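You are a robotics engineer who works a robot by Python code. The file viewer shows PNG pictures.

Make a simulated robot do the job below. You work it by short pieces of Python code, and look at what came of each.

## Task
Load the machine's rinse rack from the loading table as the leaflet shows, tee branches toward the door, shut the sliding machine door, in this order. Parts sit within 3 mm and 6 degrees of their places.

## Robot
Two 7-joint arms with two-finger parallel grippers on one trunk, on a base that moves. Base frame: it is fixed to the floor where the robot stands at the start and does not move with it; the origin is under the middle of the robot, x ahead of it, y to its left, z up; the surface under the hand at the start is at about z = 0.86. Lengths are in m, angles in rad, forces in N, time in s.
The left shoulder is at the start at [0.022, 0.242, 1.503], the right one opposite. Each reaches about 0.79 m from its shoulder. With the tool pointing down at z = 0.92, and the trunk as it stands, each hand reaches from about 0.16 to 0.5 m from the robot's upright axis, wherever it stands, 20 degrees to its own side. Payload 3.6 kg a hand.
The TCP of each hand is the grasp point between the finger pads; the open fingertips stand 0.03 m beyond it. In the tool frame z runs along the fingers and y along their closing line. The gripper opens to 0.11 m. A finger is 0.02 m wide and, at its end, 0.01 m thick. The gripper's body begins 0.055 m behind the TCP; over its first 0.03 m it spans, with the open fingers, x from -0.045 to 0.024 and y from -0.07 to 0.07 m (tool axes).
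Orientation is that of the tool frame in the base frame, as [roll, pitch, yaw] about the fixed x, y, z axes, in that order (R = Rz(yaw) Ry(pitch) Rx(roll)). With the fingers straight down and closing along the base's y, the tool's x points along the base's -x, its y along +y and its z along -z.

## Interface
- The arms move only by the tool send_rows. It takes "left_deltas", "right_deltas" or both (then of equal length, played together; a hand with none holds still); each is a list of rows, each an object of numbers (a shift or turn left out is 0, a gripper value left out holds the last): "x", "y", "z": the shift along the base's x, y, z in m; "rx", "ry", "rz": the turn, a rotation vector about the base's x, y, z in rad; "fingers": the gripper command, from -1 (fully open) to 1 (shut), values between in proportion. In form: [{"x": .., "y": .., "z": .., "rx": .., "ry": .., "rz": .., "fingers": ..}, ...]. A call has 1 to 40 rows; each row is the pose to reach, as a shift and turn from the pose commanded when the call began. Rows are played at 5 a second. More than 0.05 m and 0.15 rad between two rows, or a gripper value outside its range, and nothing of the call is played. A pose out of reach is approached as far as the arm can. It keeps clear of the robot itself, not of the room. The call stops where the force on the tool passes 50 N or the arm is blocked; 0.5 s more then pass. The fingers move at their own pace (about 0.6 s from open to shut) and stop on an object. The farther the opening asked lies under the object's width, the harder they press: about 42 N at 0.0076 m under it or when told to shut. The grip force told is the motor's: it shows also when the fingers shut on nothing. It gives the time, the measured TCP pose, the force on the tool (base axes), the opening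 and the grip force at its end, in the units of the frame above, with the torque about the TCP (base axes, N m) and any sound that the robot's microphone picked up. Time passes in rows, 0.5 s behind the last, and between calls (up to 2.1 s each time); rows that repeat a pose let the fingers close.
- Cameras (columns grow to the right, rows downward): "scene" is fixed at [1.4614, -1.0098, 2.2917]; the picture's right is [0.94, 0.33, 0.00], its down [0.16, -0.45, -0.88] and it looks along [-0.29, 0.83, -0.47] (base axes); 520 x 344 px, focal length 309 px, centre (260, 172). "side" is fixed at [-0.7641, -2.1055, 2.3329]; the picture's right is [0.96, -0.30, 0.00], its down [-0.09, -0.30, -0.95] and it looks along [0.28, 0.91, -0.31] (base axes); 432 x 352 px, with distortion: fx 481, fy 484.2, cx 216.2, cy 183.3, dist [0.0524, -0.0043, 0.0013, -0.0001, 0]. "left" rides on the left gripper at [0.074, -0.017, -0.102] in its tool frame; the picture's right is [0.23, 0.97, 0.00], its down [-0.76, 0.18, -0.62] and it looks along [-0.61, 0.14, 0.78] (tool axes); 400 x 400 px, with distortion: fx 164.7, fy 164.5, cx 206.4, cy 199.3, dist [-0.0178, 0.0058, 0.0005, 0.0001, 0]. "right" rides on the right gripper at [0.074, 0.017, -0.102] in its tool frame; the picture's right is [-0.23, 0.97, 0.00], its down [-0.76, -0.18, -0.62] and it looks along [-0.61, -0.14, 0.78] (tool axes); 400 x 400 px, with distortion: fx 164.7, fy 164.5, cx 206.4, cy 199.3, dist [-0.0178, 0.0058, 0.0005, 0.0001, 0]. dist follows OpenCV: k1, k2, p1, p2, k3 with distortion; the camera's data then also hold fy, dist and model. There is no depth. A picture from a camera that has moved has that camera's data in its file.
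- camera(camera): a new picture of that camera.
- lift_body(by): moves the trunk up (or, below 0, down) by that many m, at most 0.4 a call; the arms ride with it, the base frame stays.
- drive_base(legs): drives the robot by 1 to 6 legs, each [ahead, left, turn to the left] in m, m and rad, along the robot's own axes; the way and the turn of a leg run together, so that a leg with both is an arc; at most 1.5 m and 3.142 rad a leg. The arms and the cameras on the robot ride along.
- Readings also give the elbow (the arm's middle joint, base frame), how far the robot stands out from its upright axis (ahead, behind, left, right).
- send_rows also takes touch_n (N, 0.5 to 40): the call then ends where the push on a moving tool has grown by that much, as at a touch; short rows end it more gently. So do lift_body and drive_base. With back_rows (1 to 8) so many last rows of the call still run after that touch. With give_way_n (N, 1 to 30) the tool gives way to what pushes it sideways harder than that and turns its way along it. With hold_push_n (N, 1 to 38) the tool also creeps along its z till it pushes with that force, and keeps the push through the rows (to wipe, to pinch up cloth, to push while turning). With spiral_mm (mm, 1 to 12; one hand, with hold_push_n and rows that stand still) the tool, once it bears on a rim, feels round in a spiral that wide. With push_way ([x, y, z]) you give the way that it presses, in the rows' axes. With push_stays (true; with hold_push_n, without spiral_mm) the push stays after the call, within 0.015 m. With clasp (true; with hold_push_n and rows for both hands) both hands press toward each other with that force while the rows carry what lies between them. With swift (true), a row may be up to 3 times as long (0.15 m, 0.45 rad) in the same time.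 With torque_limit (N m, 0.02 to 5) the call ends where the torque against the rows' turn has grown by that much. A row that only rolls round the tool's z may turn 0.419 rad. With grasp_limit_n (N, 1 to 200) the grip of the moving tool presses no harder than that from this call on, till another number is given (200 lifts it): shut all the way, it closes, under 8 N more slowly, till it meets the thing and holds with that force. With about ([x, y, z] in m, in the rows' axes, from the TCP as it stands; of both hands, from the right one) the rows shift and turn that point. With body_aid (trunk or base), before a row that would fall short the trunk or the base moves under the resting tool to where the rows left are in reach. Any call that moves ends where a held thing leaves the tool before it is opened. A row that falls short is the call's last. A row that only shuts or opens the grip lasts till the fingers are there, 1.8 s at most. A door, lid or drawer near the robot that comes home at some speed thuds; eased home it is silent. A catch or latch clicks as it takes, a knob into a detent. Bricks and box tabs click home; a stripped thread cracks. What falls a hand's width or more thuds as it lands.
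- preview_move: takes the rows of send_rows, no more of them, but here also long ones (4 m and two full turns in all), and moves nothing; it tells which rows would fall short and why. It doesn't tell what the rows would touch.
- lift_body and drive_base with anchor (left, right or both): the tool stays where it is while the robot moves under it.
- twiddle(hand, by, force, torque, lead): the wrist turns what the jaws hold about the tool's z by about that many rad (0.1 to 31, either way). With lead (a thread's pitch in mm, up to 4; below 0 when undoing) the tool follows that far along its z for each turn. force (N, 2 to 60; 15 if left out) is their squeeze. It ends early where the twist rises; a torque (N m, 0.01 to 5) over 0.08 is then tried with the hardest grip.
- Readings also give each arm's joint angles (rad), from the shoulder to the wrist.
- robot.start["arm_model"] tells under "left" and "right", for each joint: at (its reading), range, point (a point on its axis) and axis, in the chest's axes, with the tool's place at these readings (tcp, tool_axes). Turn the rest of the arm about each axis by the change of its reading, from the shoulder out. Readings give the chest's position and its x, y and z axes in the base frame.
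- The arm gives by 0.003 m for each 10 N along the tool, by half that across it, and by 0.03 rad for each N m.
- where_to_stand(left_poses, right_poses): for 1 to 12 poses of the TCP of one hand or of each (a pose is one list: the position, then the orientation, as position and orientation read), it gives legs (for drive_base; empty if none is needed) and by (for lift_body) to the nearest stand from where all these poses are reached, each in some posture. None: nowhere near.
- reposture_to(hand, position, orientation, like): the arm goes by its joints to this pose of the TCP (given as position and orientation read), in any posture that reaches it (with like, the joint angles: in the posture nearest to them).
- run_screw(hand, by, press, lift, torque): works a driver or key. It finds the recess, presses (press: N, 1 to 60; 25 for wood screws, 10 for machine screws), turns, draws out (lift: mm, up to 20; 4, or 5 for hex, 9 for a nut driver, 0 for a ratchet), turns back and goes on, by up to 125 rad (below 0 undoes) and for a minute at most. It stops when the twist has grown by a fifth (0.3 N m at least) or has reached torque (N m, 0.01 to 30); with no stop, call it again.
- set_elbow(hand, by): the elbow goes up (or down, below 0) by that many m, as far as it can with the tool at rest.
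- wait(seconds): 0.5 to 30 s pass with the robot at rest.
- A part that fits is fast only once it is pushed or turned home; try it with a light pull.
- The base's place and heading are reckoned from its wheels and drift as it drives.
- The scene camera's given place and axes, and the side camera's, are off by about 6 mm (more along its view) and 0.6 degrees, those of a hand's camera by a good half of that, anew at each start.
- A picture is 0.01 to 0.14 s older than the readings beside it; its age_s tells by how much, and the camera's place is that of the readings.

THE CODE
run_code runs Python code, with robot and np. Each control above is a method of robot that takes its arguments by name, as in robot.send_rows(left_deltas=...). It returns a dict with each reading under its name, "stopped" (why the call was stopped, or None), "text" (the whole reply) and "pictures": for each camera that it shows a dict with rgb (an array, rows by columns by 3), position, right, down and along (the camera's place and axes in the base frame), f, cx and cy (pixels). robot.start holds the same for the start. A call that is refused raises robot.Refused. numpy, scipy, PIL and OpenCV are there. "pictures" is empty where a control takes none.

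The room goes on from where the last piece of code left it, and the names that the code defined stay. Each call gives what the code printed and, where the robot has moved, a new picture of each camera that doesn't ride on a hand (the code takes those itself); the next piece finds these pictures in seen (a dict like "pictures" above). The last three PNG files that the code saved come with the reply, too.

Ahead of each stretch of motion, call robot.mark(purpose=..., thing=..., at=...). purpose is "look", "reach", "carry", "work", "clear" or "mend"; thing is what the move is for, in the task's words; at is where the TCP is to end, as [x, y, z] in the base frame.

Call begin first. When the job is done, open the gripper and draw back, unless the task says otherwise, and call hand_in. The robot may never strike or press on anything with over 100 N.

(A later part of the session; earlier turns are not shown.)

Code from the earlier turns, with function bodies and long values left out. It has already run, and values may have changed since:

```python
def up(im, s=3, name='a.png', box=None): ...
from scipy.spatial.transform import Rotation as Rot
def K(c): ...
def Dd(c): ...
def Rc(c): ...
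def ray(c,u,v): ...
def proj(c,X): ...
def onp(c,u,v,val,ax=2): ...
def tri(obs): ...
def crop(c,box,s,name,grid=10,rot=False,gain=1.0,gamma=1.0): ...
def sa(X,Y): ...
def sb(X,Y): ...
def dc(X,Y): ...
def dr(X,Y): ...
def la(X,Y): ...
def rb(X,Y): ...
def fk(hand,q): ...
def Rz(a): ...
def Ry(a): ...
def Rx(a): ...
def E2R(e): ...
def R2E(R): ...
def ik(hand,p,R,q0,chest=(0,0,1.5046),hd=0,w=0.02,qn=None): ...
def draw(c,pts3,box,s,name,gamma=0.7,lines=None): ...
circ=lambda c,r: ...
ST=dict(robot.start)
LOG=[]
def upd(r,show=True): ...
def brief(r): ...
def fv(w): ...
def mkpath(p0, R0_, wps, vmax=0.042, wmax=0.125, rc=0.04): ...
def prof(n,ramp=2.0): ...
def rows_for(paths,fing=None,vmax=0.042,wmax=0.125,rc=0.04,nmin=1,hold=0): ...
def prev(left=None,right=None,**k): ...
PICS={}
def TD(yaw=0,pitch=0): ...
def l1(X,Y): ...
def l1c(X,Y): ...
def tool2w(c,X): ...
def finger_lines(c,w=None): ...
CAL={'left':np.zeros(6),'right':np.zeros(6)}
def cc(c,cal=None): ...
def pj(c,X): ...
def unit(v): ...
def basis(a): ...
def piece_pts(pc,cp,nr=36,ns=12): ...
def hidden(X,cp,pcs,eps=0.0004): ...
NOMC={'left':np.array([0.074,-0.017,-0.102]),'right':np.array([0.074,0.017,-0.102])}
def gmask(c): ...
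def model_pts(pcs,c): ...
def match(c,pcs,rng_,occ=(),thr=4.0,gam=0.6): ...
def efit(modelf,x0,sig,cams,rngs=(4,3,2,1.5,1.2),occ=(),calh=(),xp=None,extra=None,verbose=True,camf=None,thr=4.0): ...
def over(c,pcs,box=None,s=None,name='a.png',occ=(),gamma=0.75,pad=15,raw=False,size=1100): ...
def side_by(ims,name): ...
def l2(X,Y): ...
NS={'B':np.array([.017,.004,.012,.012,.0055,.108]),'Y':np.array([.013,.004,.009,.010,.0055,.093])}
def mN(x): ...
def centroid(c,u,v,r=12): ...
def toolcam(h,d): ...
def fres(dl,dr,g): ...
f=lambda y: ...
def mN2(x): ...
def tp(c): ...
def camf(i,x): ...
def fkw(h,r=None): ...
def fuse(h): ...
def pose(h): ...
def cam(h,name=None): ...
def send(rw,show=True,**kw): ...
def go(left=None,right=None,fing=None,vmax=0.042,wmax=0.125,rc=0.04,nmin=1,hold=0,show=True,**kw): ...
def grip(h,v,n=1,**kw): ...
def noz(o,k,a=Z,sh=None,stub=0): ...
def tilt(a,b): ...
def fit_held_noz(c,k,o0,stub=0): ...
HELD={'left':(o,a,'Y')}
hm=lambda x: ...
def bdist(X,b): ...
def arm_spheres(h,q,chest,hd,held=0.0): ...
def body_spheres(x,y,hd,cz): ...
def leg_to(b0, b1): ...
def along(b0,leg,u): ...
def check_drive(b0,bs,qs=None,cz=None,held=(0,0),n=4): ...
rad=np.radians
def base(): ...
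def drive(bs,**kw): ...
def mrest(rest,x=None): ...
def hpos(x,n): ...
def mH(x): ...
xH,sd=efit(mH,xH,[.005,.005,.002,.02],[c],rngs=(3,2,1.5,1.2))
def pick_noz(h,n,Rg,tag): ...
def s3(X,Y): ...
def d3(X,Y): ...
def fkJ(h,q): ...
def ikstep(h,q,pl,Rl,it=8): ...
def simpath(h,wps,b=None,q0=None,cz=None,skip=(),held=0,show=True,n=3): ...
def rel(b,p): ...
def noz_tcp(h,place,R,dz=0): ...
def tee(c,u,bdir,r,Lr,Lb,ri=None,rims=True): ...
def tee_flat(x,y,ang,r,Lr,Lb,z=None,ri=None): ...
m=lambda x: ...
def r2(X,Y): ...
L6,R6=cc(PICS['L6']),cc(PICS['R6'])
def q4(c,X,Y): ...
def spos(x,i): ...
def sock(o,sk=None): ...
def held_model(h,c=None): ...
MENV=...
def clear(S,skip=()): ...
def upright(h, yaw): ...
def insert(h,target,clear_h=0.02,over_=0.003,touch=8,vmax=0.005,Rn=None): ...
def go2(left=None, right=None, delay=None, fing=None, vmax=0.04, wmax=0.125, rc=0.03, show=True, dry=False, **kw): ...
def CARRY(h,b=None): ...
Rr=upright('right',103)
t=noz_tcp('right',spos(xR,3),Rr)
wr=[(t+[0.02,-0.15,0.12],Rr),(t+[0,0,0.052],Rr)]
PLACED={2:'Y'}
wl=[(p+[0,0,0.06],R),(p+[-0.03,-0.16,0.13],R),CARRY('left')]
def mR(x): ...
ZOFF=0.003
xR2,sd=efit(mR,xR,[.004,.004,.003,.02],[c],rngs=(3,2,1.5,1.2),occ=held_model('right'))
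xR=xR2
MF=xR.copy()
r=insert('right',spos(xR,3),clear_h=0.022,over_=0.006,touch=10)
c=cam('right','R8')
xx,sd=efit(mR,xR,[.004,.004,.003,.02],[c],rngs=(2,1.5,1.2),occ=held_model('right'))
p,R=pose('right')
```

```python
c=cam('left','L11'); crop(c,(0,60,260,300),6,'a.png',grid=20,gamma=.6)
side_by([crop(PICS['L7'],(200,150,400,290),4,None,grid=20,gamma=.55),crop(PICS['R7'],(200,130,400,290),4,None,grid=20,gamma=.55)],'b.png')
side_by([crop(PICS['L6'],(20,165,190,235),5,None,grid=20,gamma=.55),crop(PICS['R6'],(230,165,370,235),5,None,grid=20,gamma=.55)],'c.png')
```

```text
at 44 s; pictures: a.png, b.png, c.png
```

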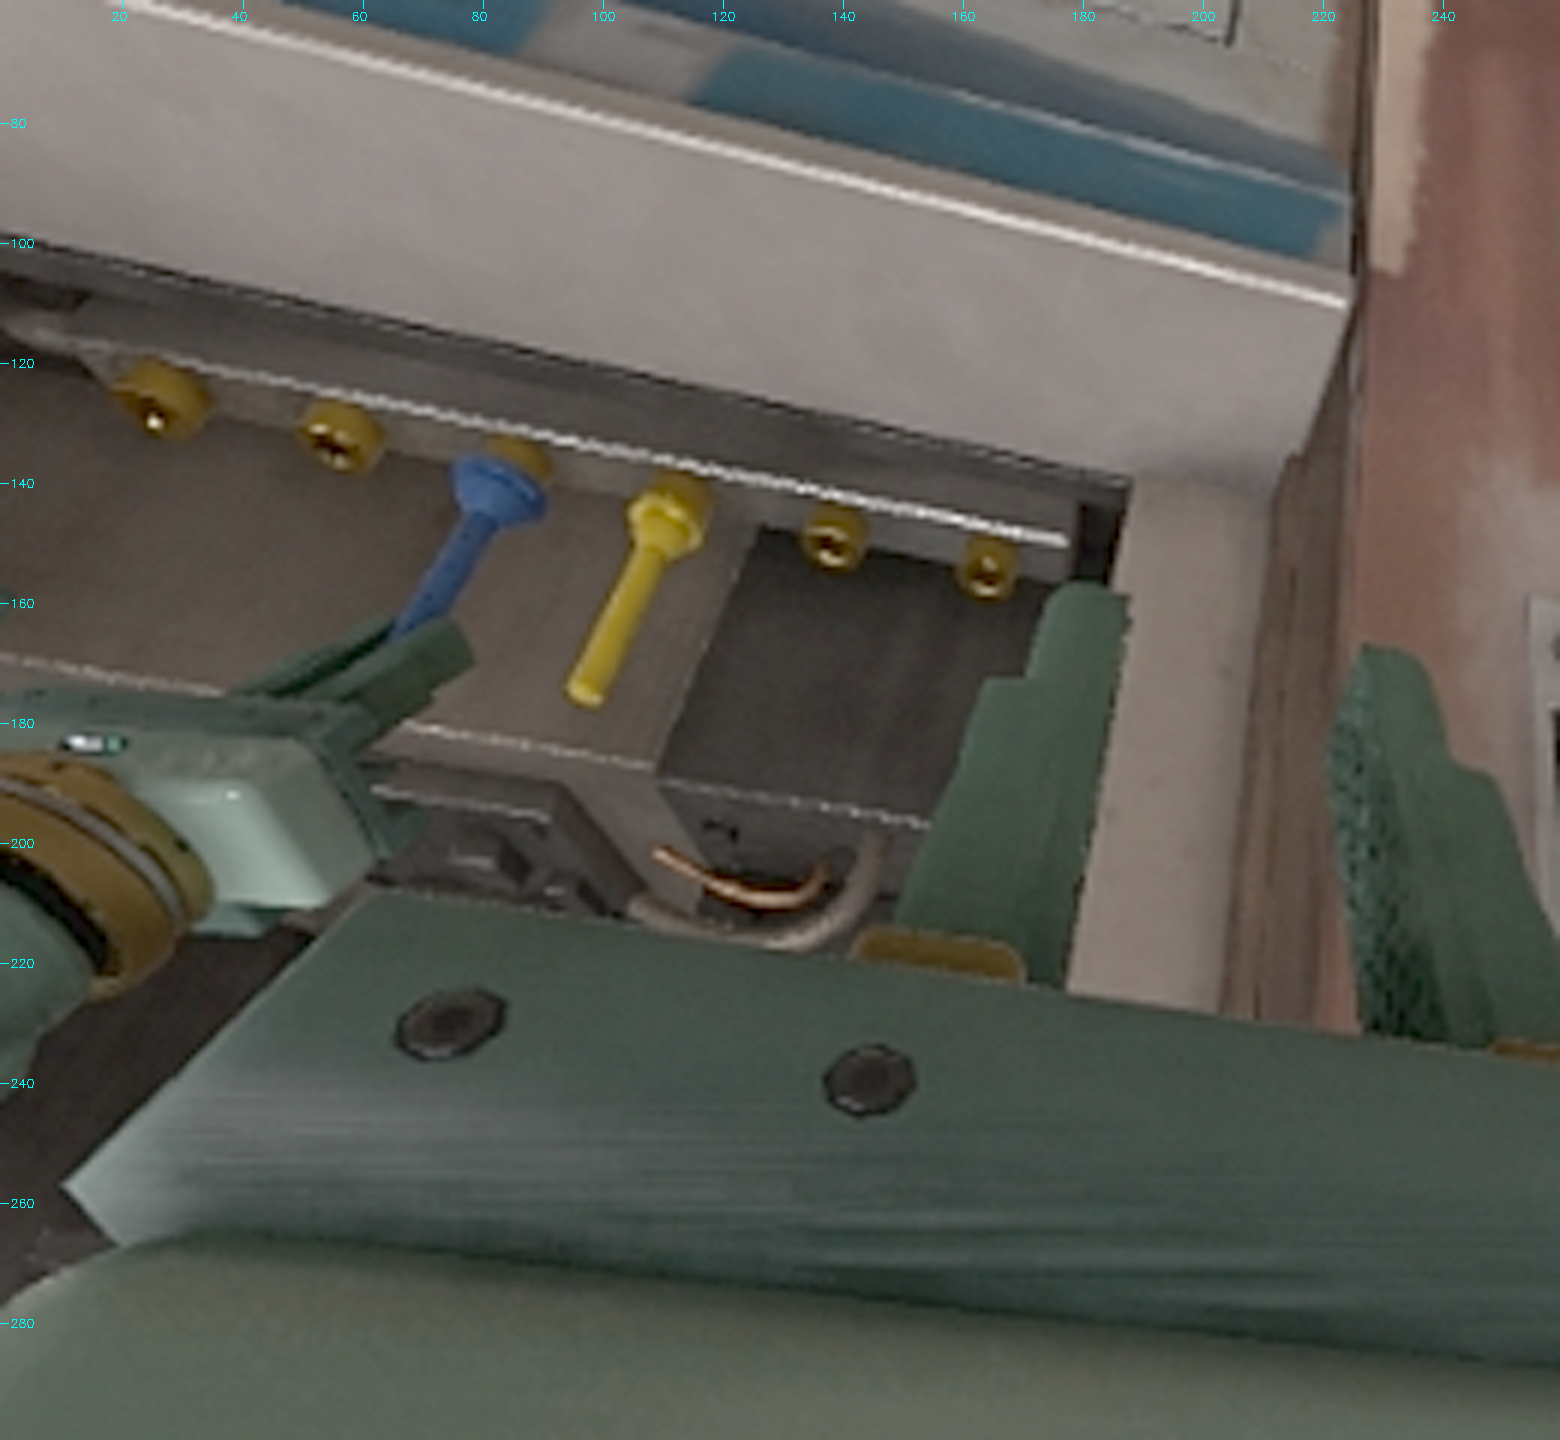

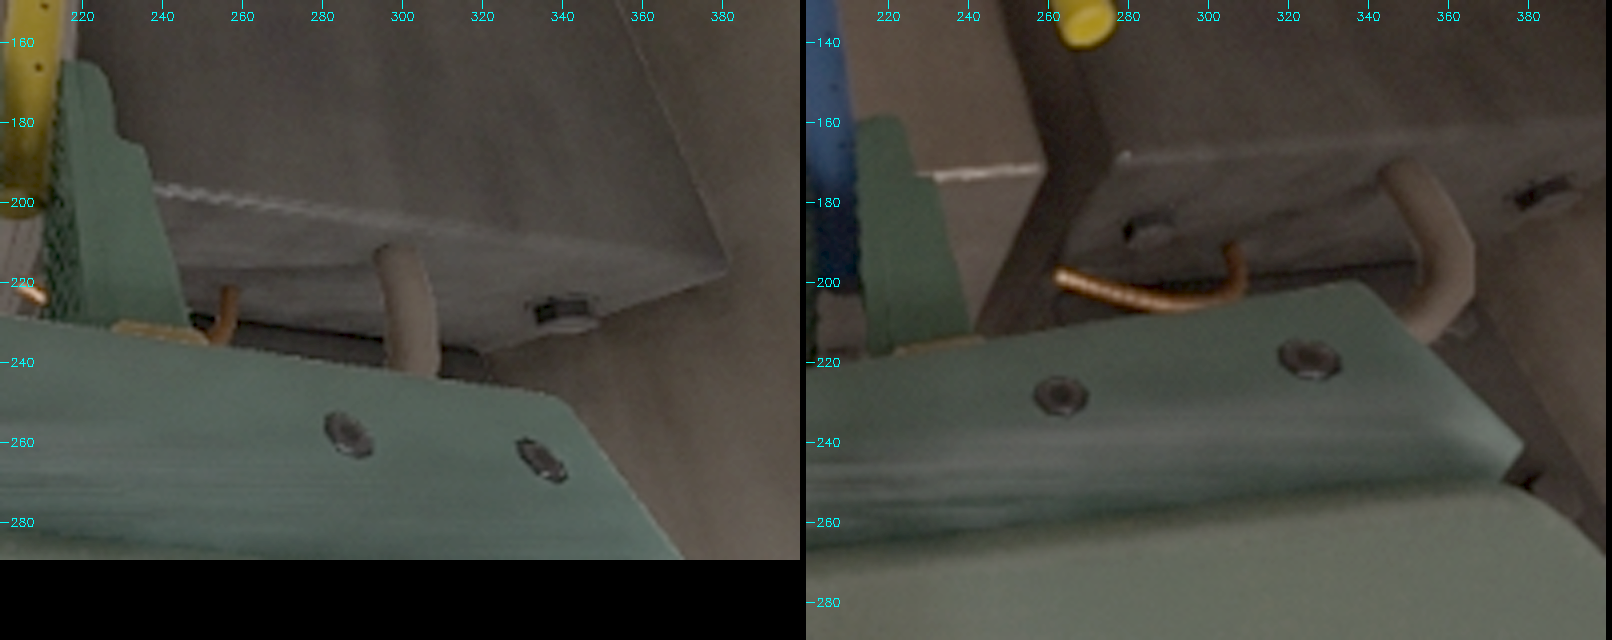

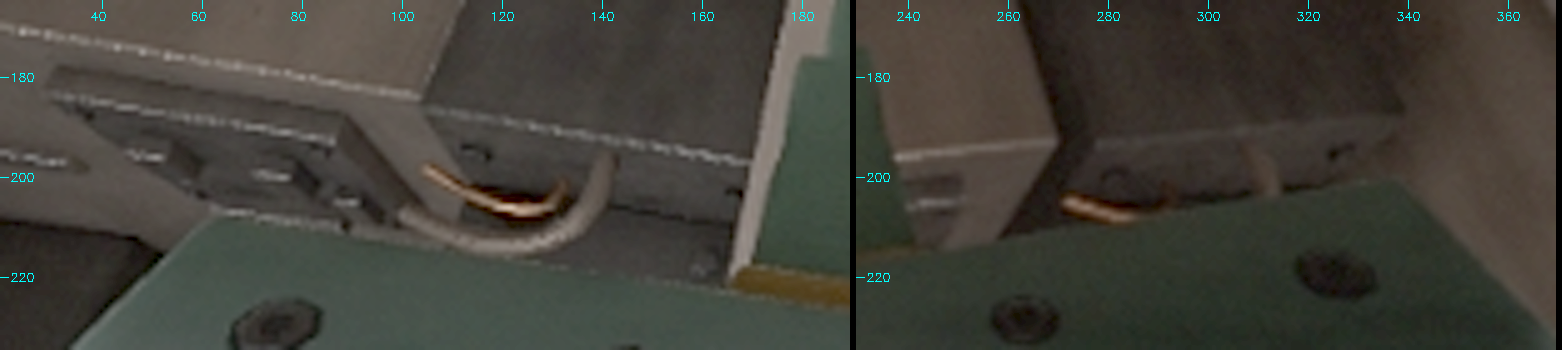

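```python
L7,R7,L11=cc(PICS['L7']),cc(PICS['R7']),cc(PICS['L11'])
toM=lambda X:(np.array(X)-MF[:3])@Rz(MF[3])
fromM=lambda X:Rz(MF[3])@np.array(X,float)+MF[:3]
l7=lambda X,Y:(L7,200+X/4-.5,150+Y/4-.5); r7=lambda X,Y:(R7,200+(X-806)/4-.5,130+Y/4-.5); l11=lambda X,Y:(L11,X/6-.5,60+Y/6-.5)
l6=lambda X,Y:(L6,20+X/5-.5,165+Y/5-.5); r6=lambda X,Y:(R6,230+(X-856)/5-.5,165+Y/5-.5)
def tm(n,o): X,e=tri(o); print(n,toM(X),e)
tm('blk1 R',[r7(1113,157),l11(660,787),l6(425,106),r6(1093,142)])
tm('blk1 L',[l7(730,272),r6(1405,110)])
tm('blk3 L',[r7(1046,167),l11(655,770),l6(418,99),r6(1059,138)])
tm('hose foot',[l7(398,253),r7(1400,168),l6(607,157),r6(1243,152)])
tm('copper tip',[r7(1057,274),l11(655,851),l6(424,168),r6(1063,201)])
tm('copper foot',[l7(230,290),r7(1230,246),l6(562,183)])
tm('bolt L',[l7(565,318),r7(1548,197),r6(1343,155)])
tm('blk back L',[l7(485,352),r7(1420,262)])
print('hose top',[toM(onp(*l11(*p_),fromM([0,y_,0])[1],1)) for p_ in[(770,940),(632,905),(850,900)] for y_ in(0.06,0.09)])
print('hose side',toM(onp(*d3(385,648),fromM([0,0.08,0])[1]-0.008,1)))
tm('jamb sill',[l11(1132,478),(R6,1418/4-.5,510/4-.5)]);tm('jamb sill back',[l11(1128,490),(R6,1400/4-.5,517/4-.5)])
tc=toolcam('left',CAL['left'])
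print('rail',onp(tc,62.5,209,-0.055),onp(tc,338,249.5,-0.055),onp(tc,11,257,0.024,0),onp(tc,62.5,209,0.024,0),onp(tc,338,249.5,0.024,0))
print('finger',[onp(tc,u,v,0.0105,0) for u,v in[(186.2,157.9),(173,158),(170,172),(162,172),(147,212),(167,215)]])
```

```text
blk1 R [0.1167 0.0417 0.1059] [0.0006, 0.003, 0.0003, 0.0023]
blk1 L [-0.0579  0.0306  0.1104] [0.0024, 0.0024]
blk3 L [0.1289 0.0581 0.0934] [0.0018, 0.0005, 0.001, 0.003]
hose foot [0.0251 0.0494 0.1131] [0.0023, 0.0009, 0.0004, 0.0031]
copper tip [0.1255 0.0831 0.122 ] [0.0003, 0.0009, 0.0011, 0.0011]
copper foot [0.0552 0.0918 0.1132] [0.0014, 0.0009, 0.0015]
bolt L [-0.0447  0.0701  0.1149] [0.0008, 0.0004, 0.0007]
blk back L [-0.1186  0.1916  0.0844] [0.0038, 0.0038]
hose top [array([0.0583, 0.0587, 0.1631]), array([0.0675, 0.0885, 0.1537]), array([0.1155, 0.0574, 0.1576]), array([0.1286, 0.0871, 0.1477]), array([0.0316, 0.0593, 0.1396]), array([0.0389, 0.0891, 0.1285])]
hose side [0.0551 0.0708 0.161 ]
jamb sill [-0.0592 -0.0878  0.0079] [0.0006, 0.0006]
jamb sill back [-0.0581 -0.0774  0.0028] [0.0013, 0.0013]
rail [ 0.0237 -0.0535 -0.055 ] [ 0.0239  0.0524 -0.055 ] [ 0.024  -0.0538 -0.0729] [ 0.024  -0.0532 -0.0553] [ 0.024   0.0523 -0.055 ]
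finger [array([ 0.0105, -0.018 ,  0.0304]), array([ 0.0105, -0.0279,  0.0253]), array([ 0.0105, -0.0266,  0.0036]), array([ 0.0105, -0.0316,  0.0016]), array([ 0.0105, -0.0309, -0.0372]), array([ 0.0105, -0.0213, -0.0371])]
at 44 s; pictures: none, as the robot has not moved
```

```python
MENV.update({'blk1':((-.06,.040,-.1),(.118,.6,.108)),'blk3':((.125,.056,-.1),(.8,.6,.096)),'plate':((.15,.07,.09),(.34,.25,.125)),'hose':((.017,.045,.1),(.13,.08,.17)),'jambL':((-.16,-.098,-.93),(-.057,-.07,1.3))})
def boxpts(x,y,z,d=0.012):
    g=[np.linspace(a,b_,max(2,int(np.ceil(abs(b_-a)/d))+1)) for a,b_ in(x,y,z)]; X=np.array(np.meshgrid(*g,indexing='ij')).reshape(3,-1).T
    on=sum((np.isclose(X[:,k],g[k][0])|np.isclose(X[:,k],g[k][-1])).astype(int) for k in range(3)); return X[on>=2]
_G={}
def gpts(w):
    w=round(w,3)
    if w not in _G:
        F=np.vstack([boxpts((-.0105,.0105),(s*w/2,s*(w/2+.010)),(.003,.03)) for s in(1,-1)]+[boxpts((-.0105,.0105),(s*w/2,s*(w/2+.014)),(-.055,.003)) for s in(1,-1)])
        B_=np.vstack([boxpts((-.045,.024),(-.054,.054),(-.085,-.055)),boxpts((-.045,.03),(-.054,.054),(-.11,-.085))])
        _G[w]=(F,B_)
    return _G[w]
OPEN={'left':0.03,'right':0.03}
def hand_spheres(h,p,R,w):
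    F,B_=gpts(w); S=[(*x_,0,'fing') for x_ in p+F@R.T]+[(*x_,0,'body') for x_ in p+B_@R.T]
    S.append((*(p+R@NOMC[h]),.025,'cam'))
    for z_ in(-.125,-.155): S.append((*(p+R[:,2]*z_),.048,'wr2'))
    S.append((*(p-R[:,2]*.19),.058,'wrist')); return S
def arm_spheres(h,q,chest,hd,held=0.0):
    a,b,pts=fk(h,q); Rb=Rz(hd); pts=pts@Rb.T+chest; p=Rb@a+chest; S=hand_spheres(h,p,Rb@b,OPEN[h])
    for t in np.linspace(0,1,7): S.append((*(pts[1]+(pts[3]-pts[1])*t),.06,'upper'))
    for t in np.linspace(0,1,9): S.append((*(pts[3]+(pts[5]-pts[3])*t),.048,'fore'))
    if held: S.append((*(p-[0,0,held]),.017,'held'))
    return S
def mb(x,y,hd): P_=fromM([x,y,0]); return np.array([P_[0],P_[1],rad(hd)+MF[3]])
print('base in M',toM([*base()[:2],0]),np.degrees(base()[2]-MF[3]))
QC={'left':np.array(ST['left_joint angles']),'right':np.array([2.15,0.75,-2.3,2.48,-2.44,1.22,-1.76])}
OB={'B':np.array([0.0385,0,0.0975]),'Y':np.array([0.0334,0,0.0823])}
def test_noz(h,i,k,bx,by,hd,yaw,show=False):
    b=mb(bx,by,hd); R=TD(yaw+np.degrees(MF[3]),25); t=spos(MF,i)+[0,0,.003]-R@OB[k]
    ent=t+[np.clip(0.08-0.068*i,0,1)-np.clip(0.068*i-0.28,0,1),-0.14,0.12]
    q,em,o=simpath(h,[(ent,R),(t+[0,0,.05],R),(t,R)],b,QC[h],skip=('blk1','blk3','hose','plat'),show=show)
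    oth='left' if h=='right' else 'right'; ch=np.array([b[0],b[1],1.386])
    o2=clear(arm_spheres(oth,QC[oth],ch,b[2])+body_spheres(*b,1.386))[0]
    return em,o[0],o2,q
for h,i,k,xs,yaws in(('left',0,'B',(.25,.32,.39),(135,160)),('right',0,'B',(-.1,0,.07),(125,145)),('right',5,'B',(-.02,.05,.12),(45,20,70)),('left',5,'B',(.25,.32,.39),(75,60)),('left',1,'Y',(.15,.2),(90,110)),('right',4,'Y',(.15,.2),(90,70))):
    for bx in xs:
        for yaw in yaws:
            em,o,o2,q=test_noz(h,i,k,bx,-0.60,90,yaw); print(h,i,bx,yaw,round(em,3),o,o2,q.round(1))
```

```text
base in M [ 0.1512 -0.6223 -0.9264] 89.86108068473888
left 0 0.25 135 0.0 (0.029, 'body', 'jambL', 0.84) (0.098, 'door', 'fing') [ 1.3  0.4 -1.7  1.  -2.5  1.5 -2. ]
left 0 0.25 160 0.0 (0.036, 'body', 'jambL', 0.92) (0.098, 'door', 'fing') [ 1.3  0.2 -1.7  0.7 -2.6  1.6 -1.8]
left 0 0.32 135 0.0 (0.029, 'body', 'jambL', 0.84) (0.098, 'door', 'fing') [ 1.3  0.5 -1.7  1.  -2.5  1.4 -2. ]
left 0 0.32 160 0.0 (0.036, 'body', 'jambL', 0.92) (0.098, 'door', 'fing') [ 1.3  0.4 -1.7  0.8 -2.5  1.6 -1.8]
left 0 0.39 135 0.0 (0.029, 'body', 'jambL', 0.84) (0.09, 'leg1', 'base') [ 1.3  0.6 -1.7  1.  -2.4  1.3 -2.1]
left 0 0.39 160 0.0 (0.036, 'body', 'jambL', 0.92) (0.09, 'leg1', 'base') [ 1.3  0.5 -1.7  0.7 -2.5  1.5 -1.9]
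right 0 -0.1 125 0.018 (0.02, 'body', 'jambL', 0.93) (-0.0, 'tank', 'base') [ 1.5  0.3 -2.1  1.2 -1.8  0.7 -3. ]
right 0 -0.1 145 0.13 (0.067, 'fing', 'jambL', 0.84) (-0.0, 'tank', 'base') [ 1.8  0.5 -2.5  1.7 -1.7  0.4 -3. ]
right 0 0 125 0.022 (0.03, 'body', 'jambL', 0.73) (0.069, 'cab', 'fing') [ 1.5  0.1 -2.1  0.9 -1.8  0.8 -3. ]
right 0 0 145 0.099 (0.059, 'fing', 'jambL', 0.74) (0.069, 'cab', 'fing') [ 1.6  0.3 -2.3  1.5 -1.7  0.6 -3. ]
right 0 0.07 125 0.028 (0.022, 'body', 'jambL', 1.0) (0.069, 'cab', 'fing') [ 1.4 -0.1 -2.1  0.8 -1.7  0.8 -2.9]
right 0 0.07 145 0.098 (0.062, 'body', 'jambL', 0.79) (0.069, 'cab', 'fing') [ 1.6  0.1 -2.1  1.3 -1.8  0.7 -3. ]
right 5 -0.02 45 0.0 (0.033, 'body', 'door', 0.8) (0.069, 'cab', 'fing') [ 1.5  0.5 -2.2  1.  -2.   1.1 -1.9]
right 5 -0.02 20 0.0 (0.041, 'body', 'door', 0.88) (0.069, 'cab', 'fing') [ 1.5  0.4 -2.2  0.8 -2.   1.3 -1.7]
right 5 -0.02 70 0.0 (0.022, 'fore', 'door', 0.93) (0.069, 'cab', 'fing') [ 1.6  0.6 -2.3  1.1 -1.9  0.8 -2.2]
right 5 0.05 45 0.0 (0.029, 'fore', 'door', 0.95) (0.069, 'cab', 'fing') [ 1.5  0.4 -2.2  1.  -2.1  1.1 -1.8]
right 5 0.05 20 0.0 (0.041, 'body', 'door', 0.88) (0.069, 'cab', 'fing') [ 1.5  0.2 -2.2  0.8 -2.   1.4 -1.7]
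right 5 0.05 70 0.0 (0.009, 'fore', 'door', 0.93) (0.069, 'cab', 'fing') [ 1.6  0.5 -2.2  1.2 -2.   0.9 -2.1]
right 5 0.12 45 0.0 (0.015, 'fore', 'door', 0.95) (0.069, 'cab', 'fing') [ 1.5  0.3 -2.2  1.  -2.1  1.2 -1.7]
right 5 0.12 20 0.0 (0.034, 'fore', 'door', 0.88) (0.069, 'cab', 'fing') [ 1.4  0.1 -2.1  0.6 -2.   1.5 -1.6]
right 5 0.12 70 0.0 (-0.003, 'fore', 'door', 0.93) (0.069, 'cab', 'fing') [ 1.5  0.4 -2.2  1.2 -2.1  1.  -2. ]
left 5 0.25 75 0.011 (0.025, 'body', 'door', 0.89) (0.098, 'door', 'fing') [ 1.2 -0.3 -1.5  0.4 -2.4  1.1 -2.8]
left 5 0.25 60 0.016 (0.031, 'body', 'door', 0.79) (0.098, 'door', 'fing') [ 1.4 -0.3 -2.3  0.6 -1.4  0.8 -3. ]
left 5 0.32 75 0.0 (0.022, 'wrist', 'door', 0.94) (0.098, 'door', 'fing') [ 1.3 -0.1 -1.7  0.8 -2.3  1.1 -2.7]
left 5 0.32 60 0.0 (0.032, 'body', 'door', 0.76) (0.098, 'door', 'fing') [ 1.4 -0.  -2.   0.8 -1.8  0.9 -3. ]
left 5 0.39 75 0.0 (0.022, 'wrist', 'door', 0.93) (0.09, 'leg1', 'base') [ 1.3  0.2 -1.7  1.  -2.3  1.1 -2.7]
left 5 0.39 60 0.0 (0.032, 'body', 'door', 0.75) (0.09, 'leg1', 'base') [ 1.4  0.2 -1.8  1.  -2.   0.9 -3. ]
left 1 0.15 90 0.0 (0.03, 'fore', 'cab', 0.81) (0.105, 'door', 'body') [ 1.3  0.2 -1.7  1.  -2.4  1.2 -2.4]
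left 1 0.15 110 0.0 (0.037, 'upper', 'btn', 0.44) (0.105, 'door', 'body') [ 1.3  0.1 -1.7  0.9 -2.5  1.3 -2.2]
left 1 0.2 90 0.0 (0.035, 'fore', 'jambL', 0.93) (0.098, 'door', 'fing') [ 1.3  0.3 -1.7  1.1 -2.4  1.1 -2.4]
left 1 0.2 110 0.0 (0.052, 'fore', 'cab', 0.73) (0.098, 'door', 'fing') [ 1.3  0.2 -1.7  1.  -2.5  1.3 -2.1]
right 4 0.15 90 0.0 (0.02, 'fore', 'door', 0.92) (0.069, 'cab', 'fing') [ 1.5  0.2 -2.2  1.1 -2.   0.9 -2.2]
right 4 0.15 70 0.0 (0.036, 'fore', 'door', 0.87) (0.069, 'cab', 'fing') [ 1.5  0.1 -2.1  1.  -2.1  1.1 -2. ]
right 4 0.2 90 0.0 (0.016, 'fore', 'door', 0.93) (0.08, 'cab', 'body') [ 1.5  0.1 -2.1  1.  -2.   0.9 -2.2]
right 4 0.2 70 0.0 (0.033, 'fore', 'door', 0.87) (0.08, 'cab', 'body') [ 1.4 -0.  -2.1  0.8 -2.1  1.1 -2. ]
at 44 s; pictures: none, as the robot has not moved
```

```python
ZOFF=0.0035
robot.mark(purpose='clear',thing='blue nozzle',at=list(CARRY('right')[0]))
grip('right',fv(0.032),show=False); HELD['right']=None; PLACED[3]='B'
def CARRY(h,b=None):
    b=base() if b is None else b; hd=np.degrees(b[2])
    return (rel(b,(0.36,0.24,1.17)),TD(hd,25)) if h=='left' else (rel(b,(0.345,-0.13,1.19)),TD(hd+10,25))
p,R=pose('right'); wr=[(p+[0,0,0.06],R),(p+[0.01,-0.16,0.12],R),CARRY('right')]
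q,_,_=simpath('right',wr)
B4=(0.045,0.14,rad(25))
check_drive(base(),[B4],{'left':ST['left_joint angles'],'right':q},n=6)
go(right=wr,vmax=0.036,rc=0.03)
cam('right','R9');cam('left','L12')
check_drive(base(),[B4],n=6)
```

```text
right q [ 2.13  0.56 -2.24  2.43 -2.34  1.21 -1.7 ] err 0.0 lim 0.09 elb [0.06 0.62 1.52] [(0.049, 'fing', 'blk3', 0.07), (0.052, 'fing', 'plate', 0.07), (0.059, 'fing', 'hose', 0.07)]
[(0.051, 'L', 'upper', 'handle', np.float64(0.92)), (0.061, 'R', 'fing', 'leaf8', np.float64(1.0)), (0.064, 'L', 'upper', 'btn', np.float64(0.25)), (0.069, 'L', 'upper', 'cab', np.float64(0.33)), (0.073, 'B', 'chest', 'table', np.float64(1.0)), (0.083, 'B', 'base', 'leg2', np.float64(1.0))]
t 48.0 stopped: None base [-0.32, 0.3454, 1.591] chest z 1.3861 out [0.381, 0.295, 0.576, 0.466]
  left [-0.5666  0.7003  1.1675] [-3.139  0.432 -1.557] F [-0.5, 0.4, 0.8] open 0.0318 0.0 q [ 1.69  1.12 -1.86  2.48 -2.62  1.59 -2.17] elb [-0.83  0.53  1.39]
  right [-0.1972  0.6931  1.1907] [-3.137  0.439 -1.371] F [-0.1, 0.1, 0.3] open 0.0316 0.0 q [ 2.16  0.58 -2.24  2.47 -2.38  1.25 -1.68] elb [0.06 0.63 1.51]
  >> right joints allow a turn about the tool's z of: [5.411, -1.745]
[(0.051, 'L', 'upper', 'handle', np.float64(0.92)), (0.064, 'L', 'upper', 'btn', np.float64(0.25)), (0.069, 'L', 'upper', 'cab', np.float64(0.33)), (0.07, 'R', 'fing', 'leaf8', np.float64(1.0)), (0.073, 'B', 'chest', 'table', np.float64(1.0)), (0.083, 'B', 'base', 'leg2', np.float64(1.0))]
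at 48 s; pictures: scene, side
```

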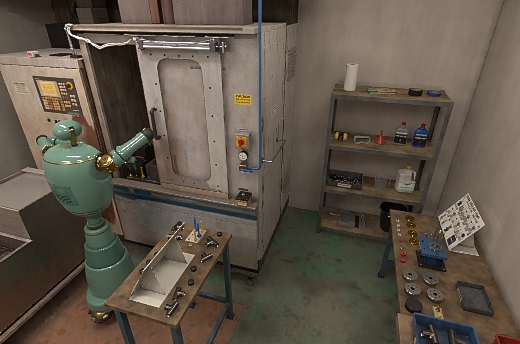

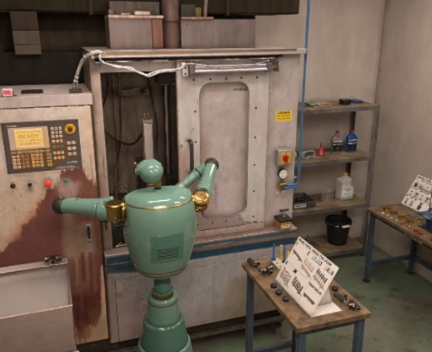

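```python
robot.mark(purpose='reach',thing='yellow nozzle',at=[0.492,0.50,0.969])
drive([(0.04,0.135,rad(25))])
a=cam('left','L13'); c=cam('right','R13')
side_by([over(a,mH(xH),name=None,size=750,pad=25),over(c,mH(xH),name=None,size=750,pad=25)],'a.png')
```

```text
t 51.5 stopped: None base [0.0314, 0.1338, 0.425] chest z 1.3862 out [0.381, 0.314, 0.576, 0.466]
  left [0.2548 0.5    1.1679] [-3.141  0.431 -2.723] F [-0.3, -0.6, -0.4] open 0.0318 0.0 q [ 1.69  1.12 -1.87  2.48 -2.62  1.59 -2.17] elb [-0.01  0.68  1.39]
  right [0.3937 0.156  1.1912] [-3.135  0.438 -2.54 ] F [-0.2, 1.1, 0.4] open 0.0316 0.0 q [ 2.16  0.58 -2.24  2.47 -2.37  1.25 -1.68] elb [ 0.44 -0.11  1.51]
  >> cut short: leg 1
at 52 s; pictures: scene, side, a.png
```

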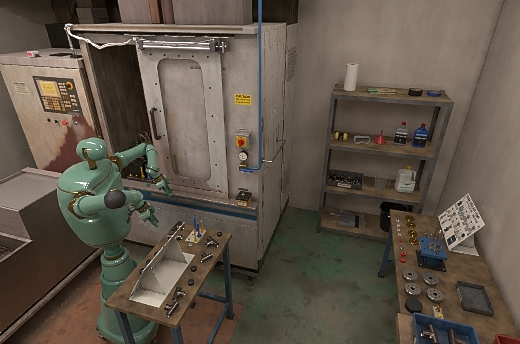

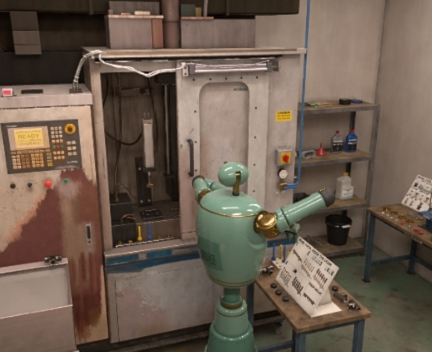

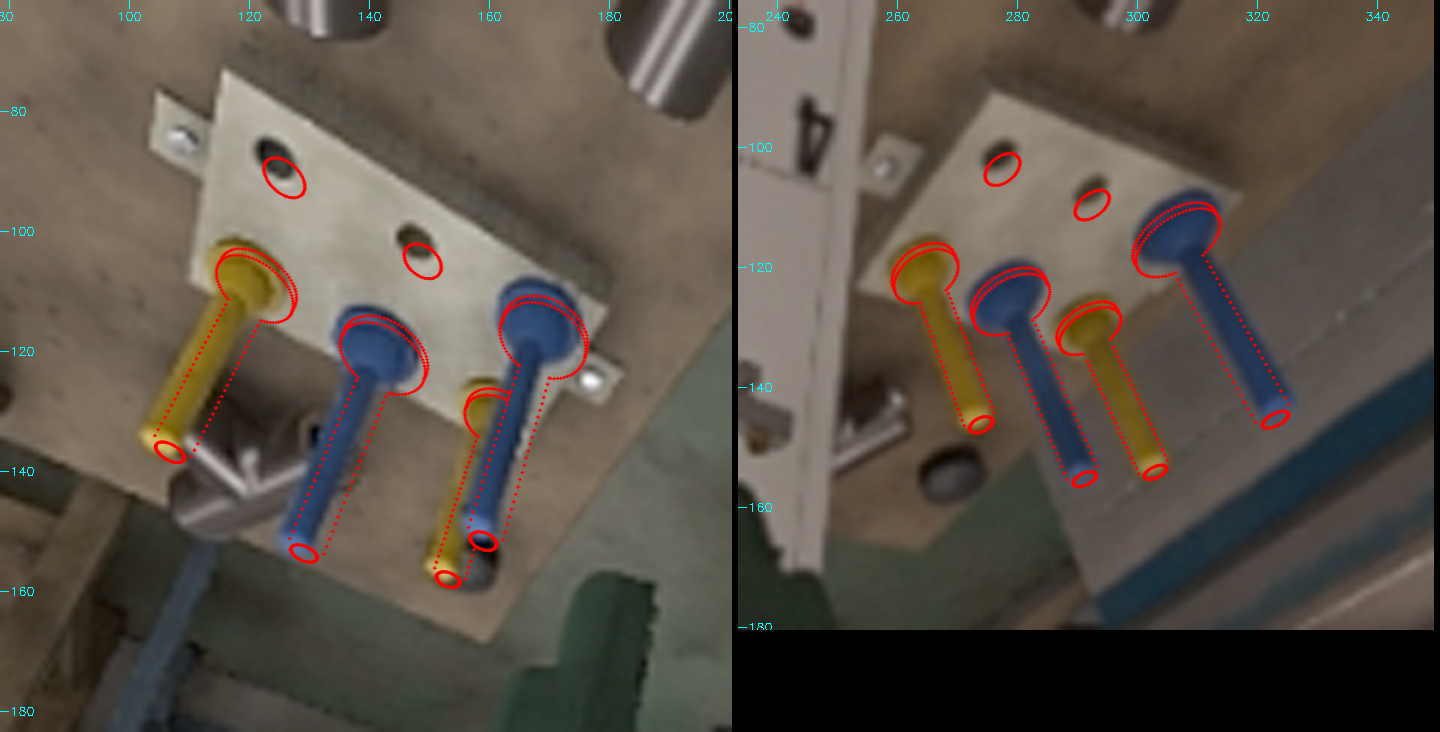

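```python
print(LOG[-1]['text']); print([k for k in LOG[-1]])
xH,sd=efit(mH,xH,[.01,.01,.002,.03],[a,c],rngs=(6,4,3,2,1.5,1.2)); print(xH,sd*1000)
side_by([crop(seen['scene'],(40,120,240,344),4,None,grid=20,gamma=.7),crop(seen['side'],(150,130,380,352),4,None,grid=20,gamma=.7)],'a.png')
crop(a,(0,0,400,260),4,'b.png',grid=20,gamma=.7);crop(c,(0,0,400,260),4,'c.png',grid=20,gamma=.7)
```

```text
clock: 51.5
left_position: [0.2548, 0.5, 1.1679]
left_orientation: [-3.141, 0.431, -2.723]
left_ft_force: [-0.3, -0.6, -0.4]
left_moment: [-0.01, -0.02, 0.01]
left_opening: 0.0318
left_grip_force: 0.0
left_joint angles: [1.689, 1.117, -1.866, 2.475, -2.623, 1.592, -2.168]
left_elbow: [-0.0076, 0.6778, 1.3895]
right_position: [0.3937, 0.156, 1.1912]
right_orientation: [-3.135, 0.438, -2.54]
right_ft_force: [-0.2, 1.1, 0.4]
right_moment: [-0.01, -0.02, 0.01]
right_opening: 0.0316
right_grip_force: 0.0
right_joint angles: [2.159, 0.576, -2.236, 2.471, -2.372, 1.248, -1.681]
right_elbow: [0.4373, -0.1112, 1.514]
trunk travel left (down, up): [-0.496, 0.267]
robot x, y, heading: [0.0314, 0.1338, 0.425]
stands out: [0.381, 0.314, 0.576, 0.466]
chest position: [0.0345, 0.1396, 1.3862]
chest axes: [[0.9113, 0.4107, -0.0292], [-0.4109, 0.9117, -0.0007], [0.0264, 0.0127, 0.9996]]
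cut short: leg 1
['stopped', 'text', 'clock', 'left_position', 'left_orientation', 'left_ft_force', 'left_moment', 'left_opening', 'left_grip_force', 'left_joint angles', 'left_elbow', 'right_position', 'right_orientation', 'right_ft_force', 'right_moment', 'right_opening', 'right_grip_force', 'right_joint angles', 'right_elbow', 'trunk travel left (down, up)', 'robot x, y, heading', 'stands out', 'chest position', 'chest axes', 'cut short']
fit n,med px [(433, 0.32), (511, 0.41)]
[0.4702 0.4447 0.8772 0.0355] [0.1244 0.0868 0.1579 1.9489]
at 52 s; pictures: a.png, b.png, c.png
```

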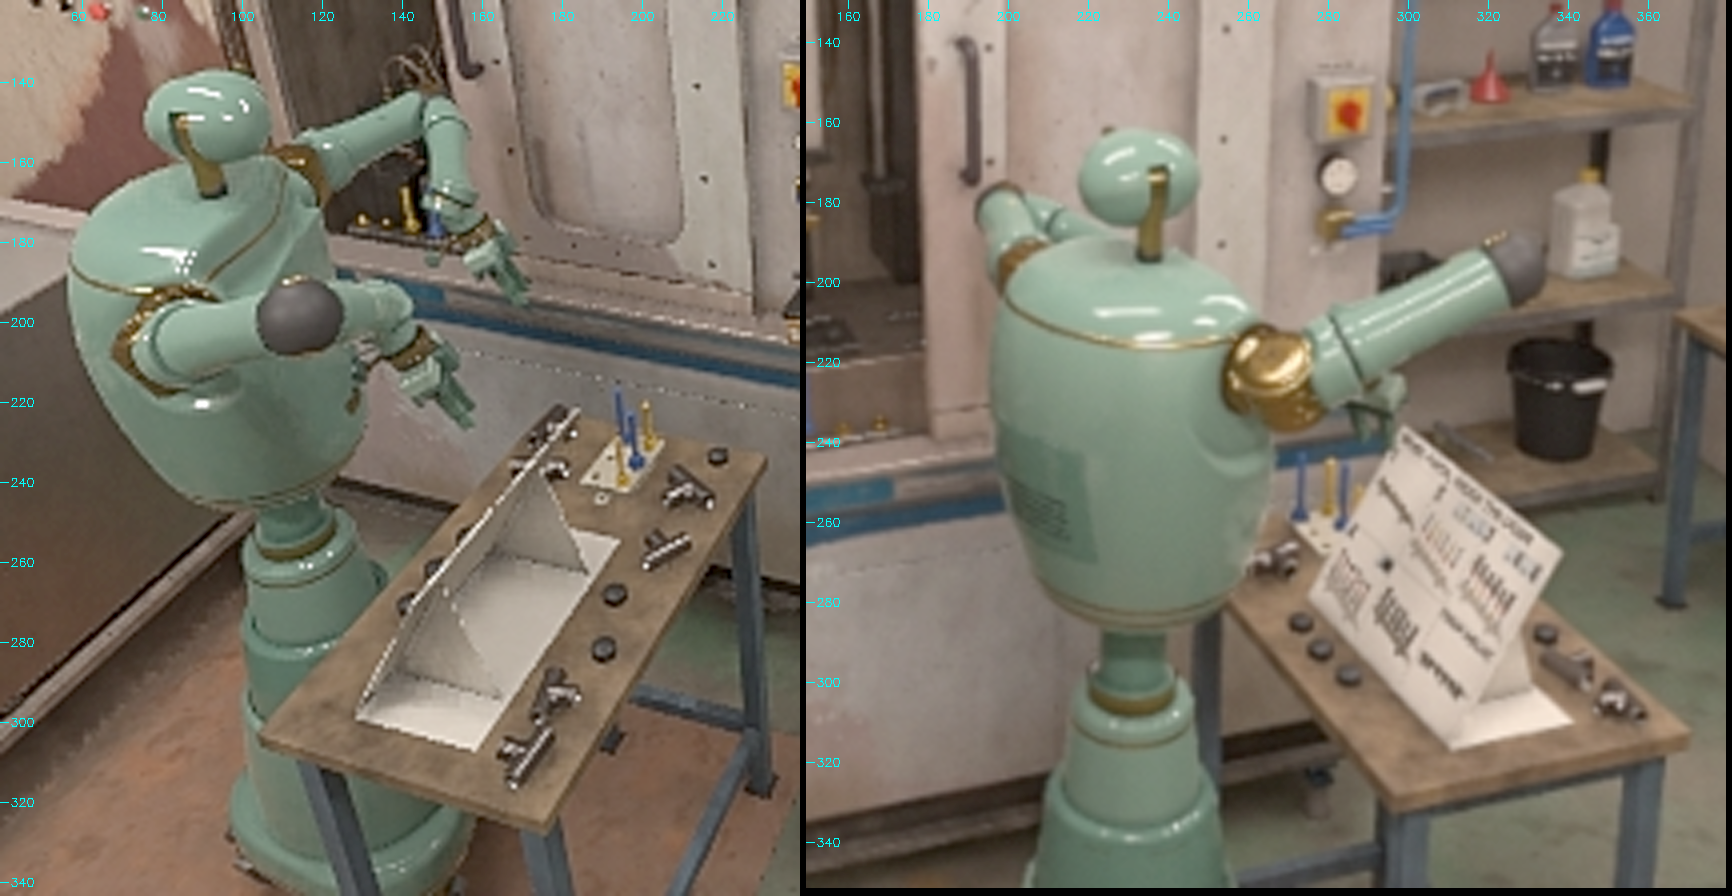

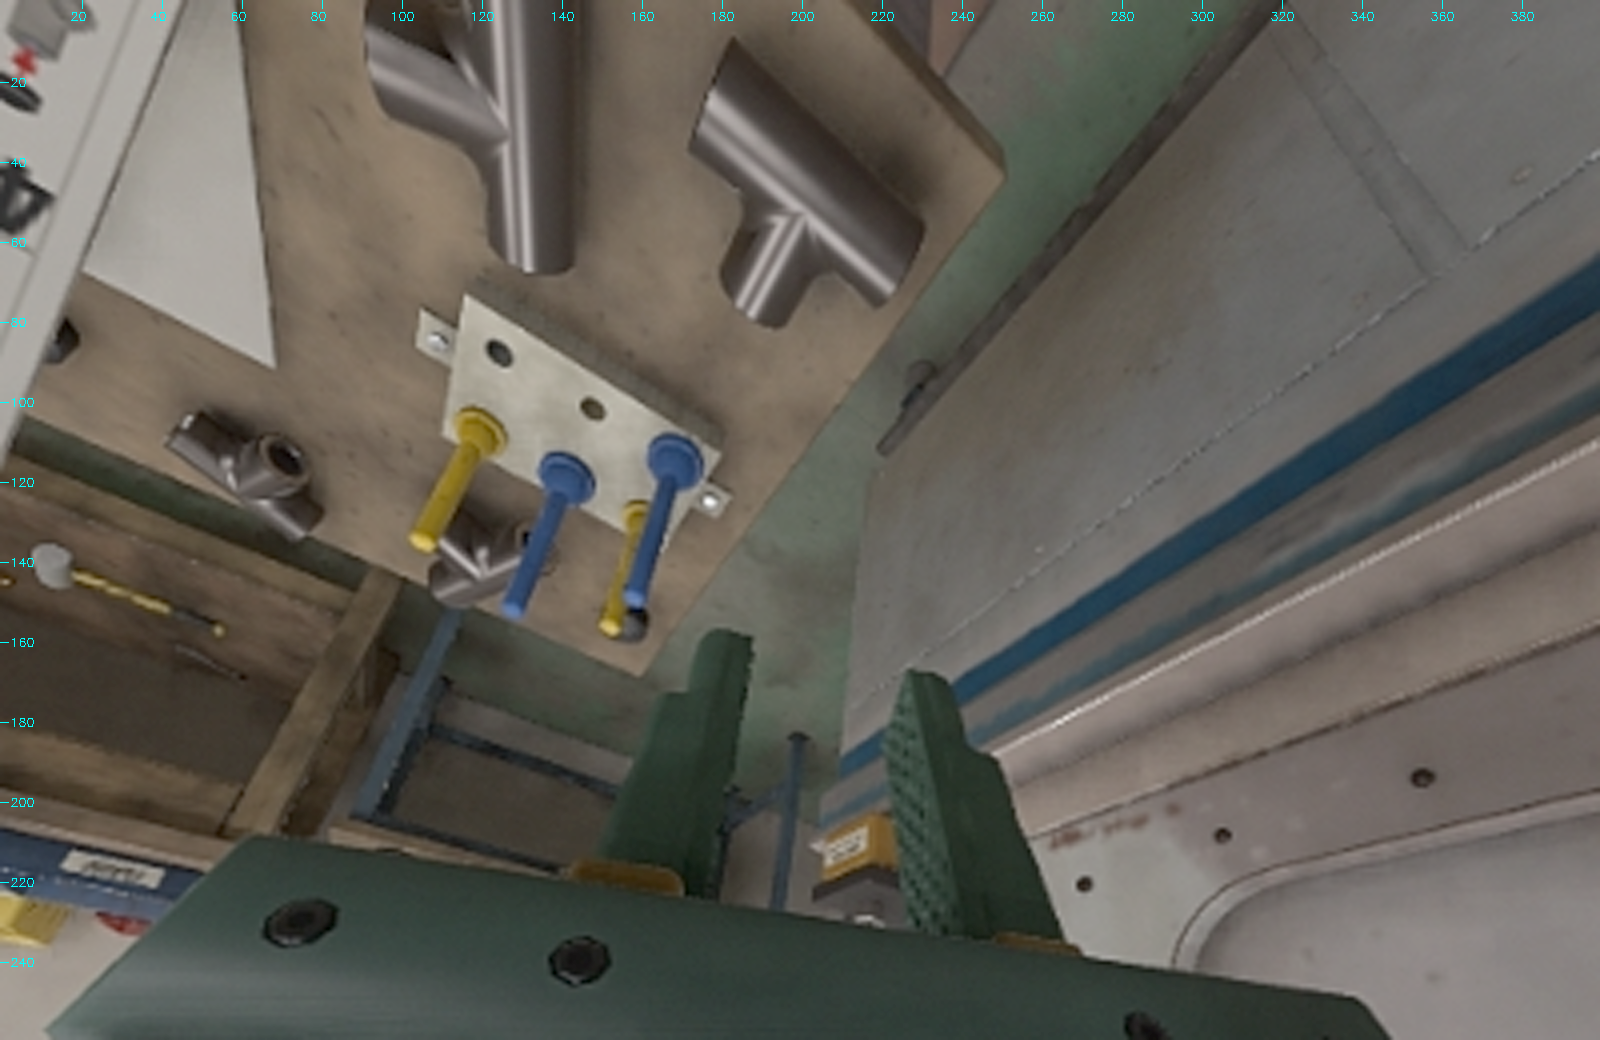

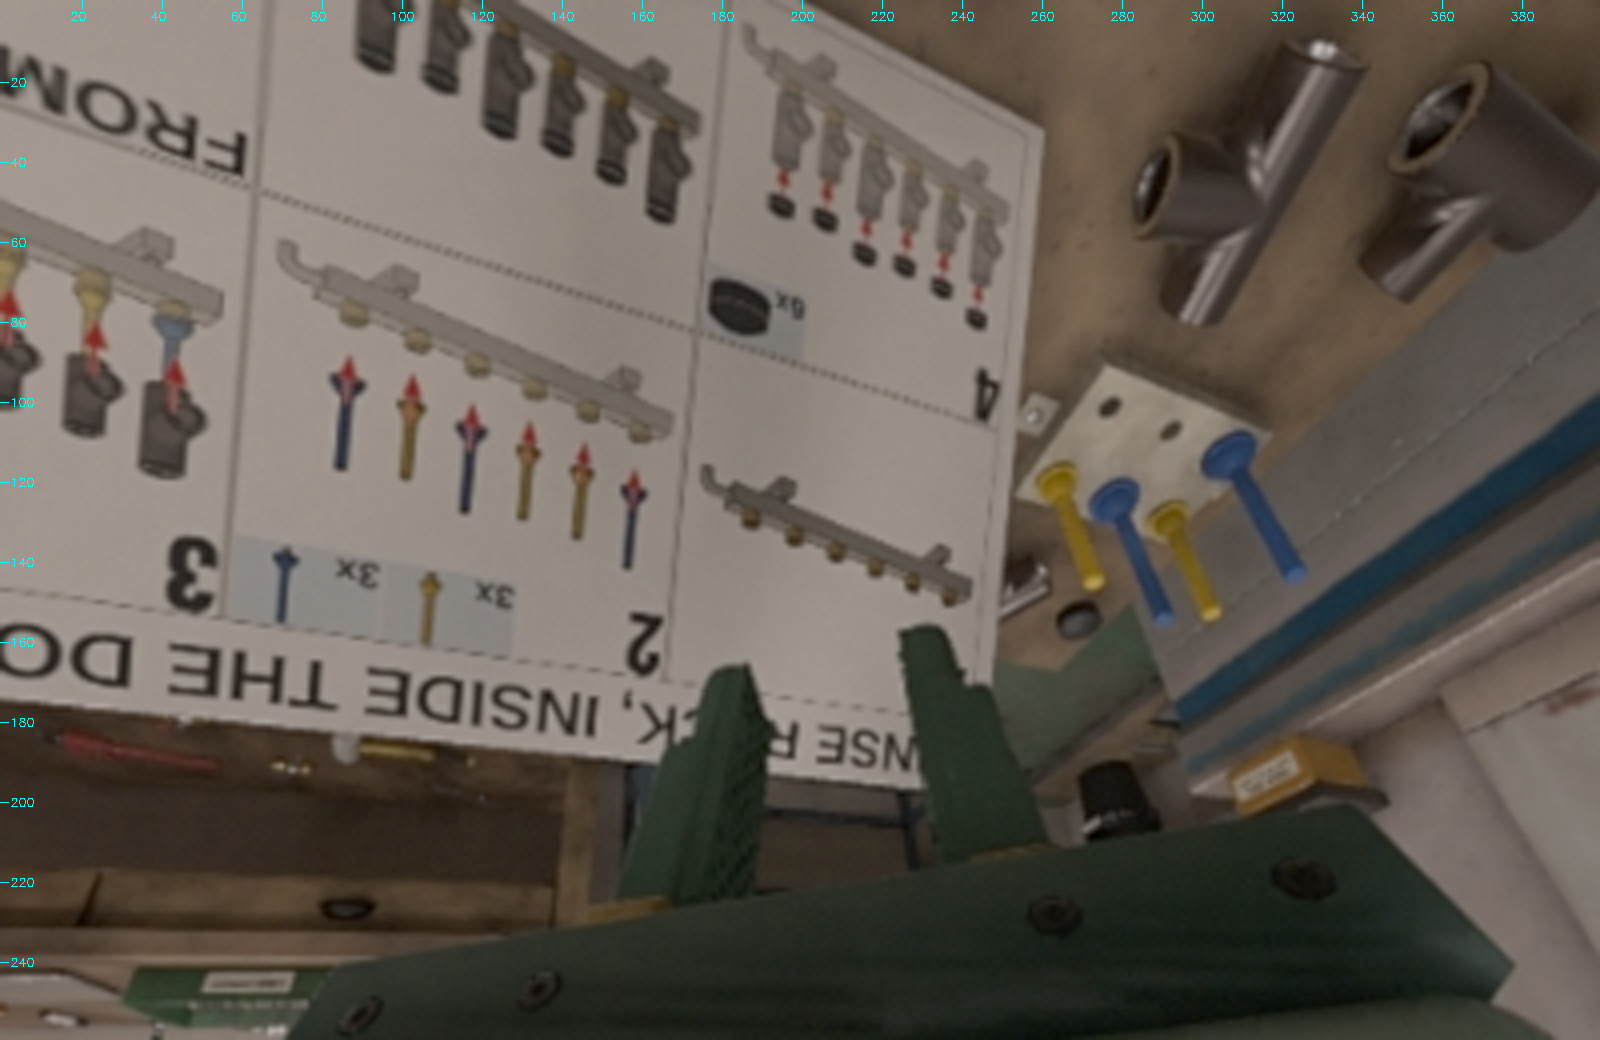

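```python
def pre_noz(h,n,Rg,tag,via=None,other=None,delay=None):
    global xH
    k=n[0]; pg=hpos(xH,n)+[0,0,NS[k][5]-0.018]-0.014*Rg[:,2]; up_=0.075 if k=='Y' else 0.062
    w=(via or [])+[(pg+[0,0,up_],Rg)]
    simpath(h,w+[(pg,Rg)],skip=('holder','table'))
    robot.mark(purpose='reach',thing=('blue' if k=='B' else 'yellow')+' nozzle',at=list(pg))
    kw={h:w}
    if other: kw['left' if h=='right' else 'right']=other
    go2(**kw,fing={h:fv(0.03)},delay=delay,vmax=0.038,rc=0.025)
    c=cam(h,tag); xH,sd=efit(mH,xH,[.005,.005,.002,.02],[c],rngs=(3,2,1.5,1.2)); print(xH,hpos(xH,n))
    over(c,mH(xH),size=800)
Rg=TD(20,25)
pre_noz('left','Y_fl',Rg,'L14',via=[((0.44,0.49,1.10),Rg)])
```

```text
left q [ 1.2   0.36 -1.79  1.16 -2.45  1.   -2.37] err 0.0 lim 0.12 elb [0.17 0.55 1.27] [(0.07, 'upper', 'handle', 0.07), (0.12, 'upper', 'door', 0.07), (0.128, 'body', 'leaf5', 1.0)]
t 53.9 stopped: None base [0.0313, 0.134, 0.425] chest z 1.3862 out [0.592, 0.314, 0.425, 0.467]
  left [0.4878 0.4939 1.0419] [ 3.141  0.436 -2.793] F [0.0, 0.9, -0.3] open 0.03 0.1 q [ 1.38  0.45 -1.79  1.39 -2.45  1.17 -2.36] elb [0.17 0.59 1.31]
  right [0.3951 0.1556 1.193 ] [-3.136  0.438 -2.54 ] F [0.3, -0.1, 0.1] open 0.0316 0.0 q [ 2.16  0.58 -2.23  2.47 -2.36  1.25 -1.69] elb [ 0.43 -0.11  1.52]
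  >> left joints allow a turn about the tool's z of: [1.047, -5.76]
fit n,med px [(408, 0.4)]
[0.469  0.4444 0.8794 0.0425] [0.4919 0.4954 0.8794]
at 54 s; pictures: scene, side, a.png
```

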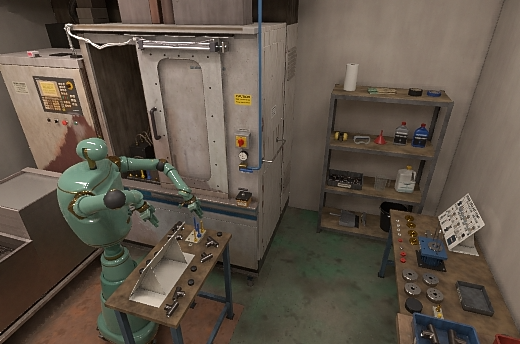

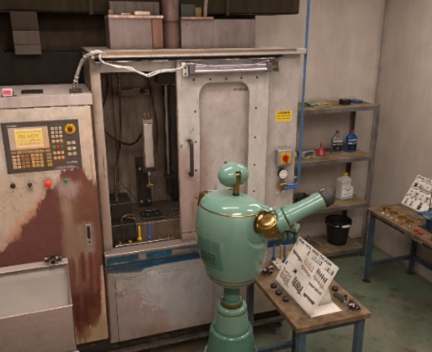

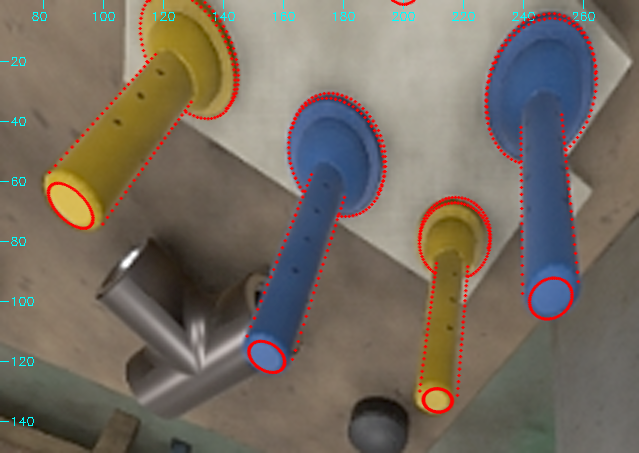

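```python
ok=pick_noz('left','Y_fl',Rg,'L15')
```

```text
fit n,med px [(108, 0.17)]
stem in tool [-0.0001  0.0001  0.0151] stopped None [-0.2, -1.0, 0.1]
grip 0.0105 41.8 [0.2, 0.4, 1.1] [0.01, -0.01, -0.03]
fit n,med px [(60, 0.21)]
held [ 0.4934  0.4952  0.8783  0.0028 -0.0023] [0.2935 0.1938 0.48   7.0956 4.256 ] tool [0.0322 0.0001 0.0833] [-0.4264 -0.0011 -0.9045]
at 56 s; pictures: scene, side, a.png
```

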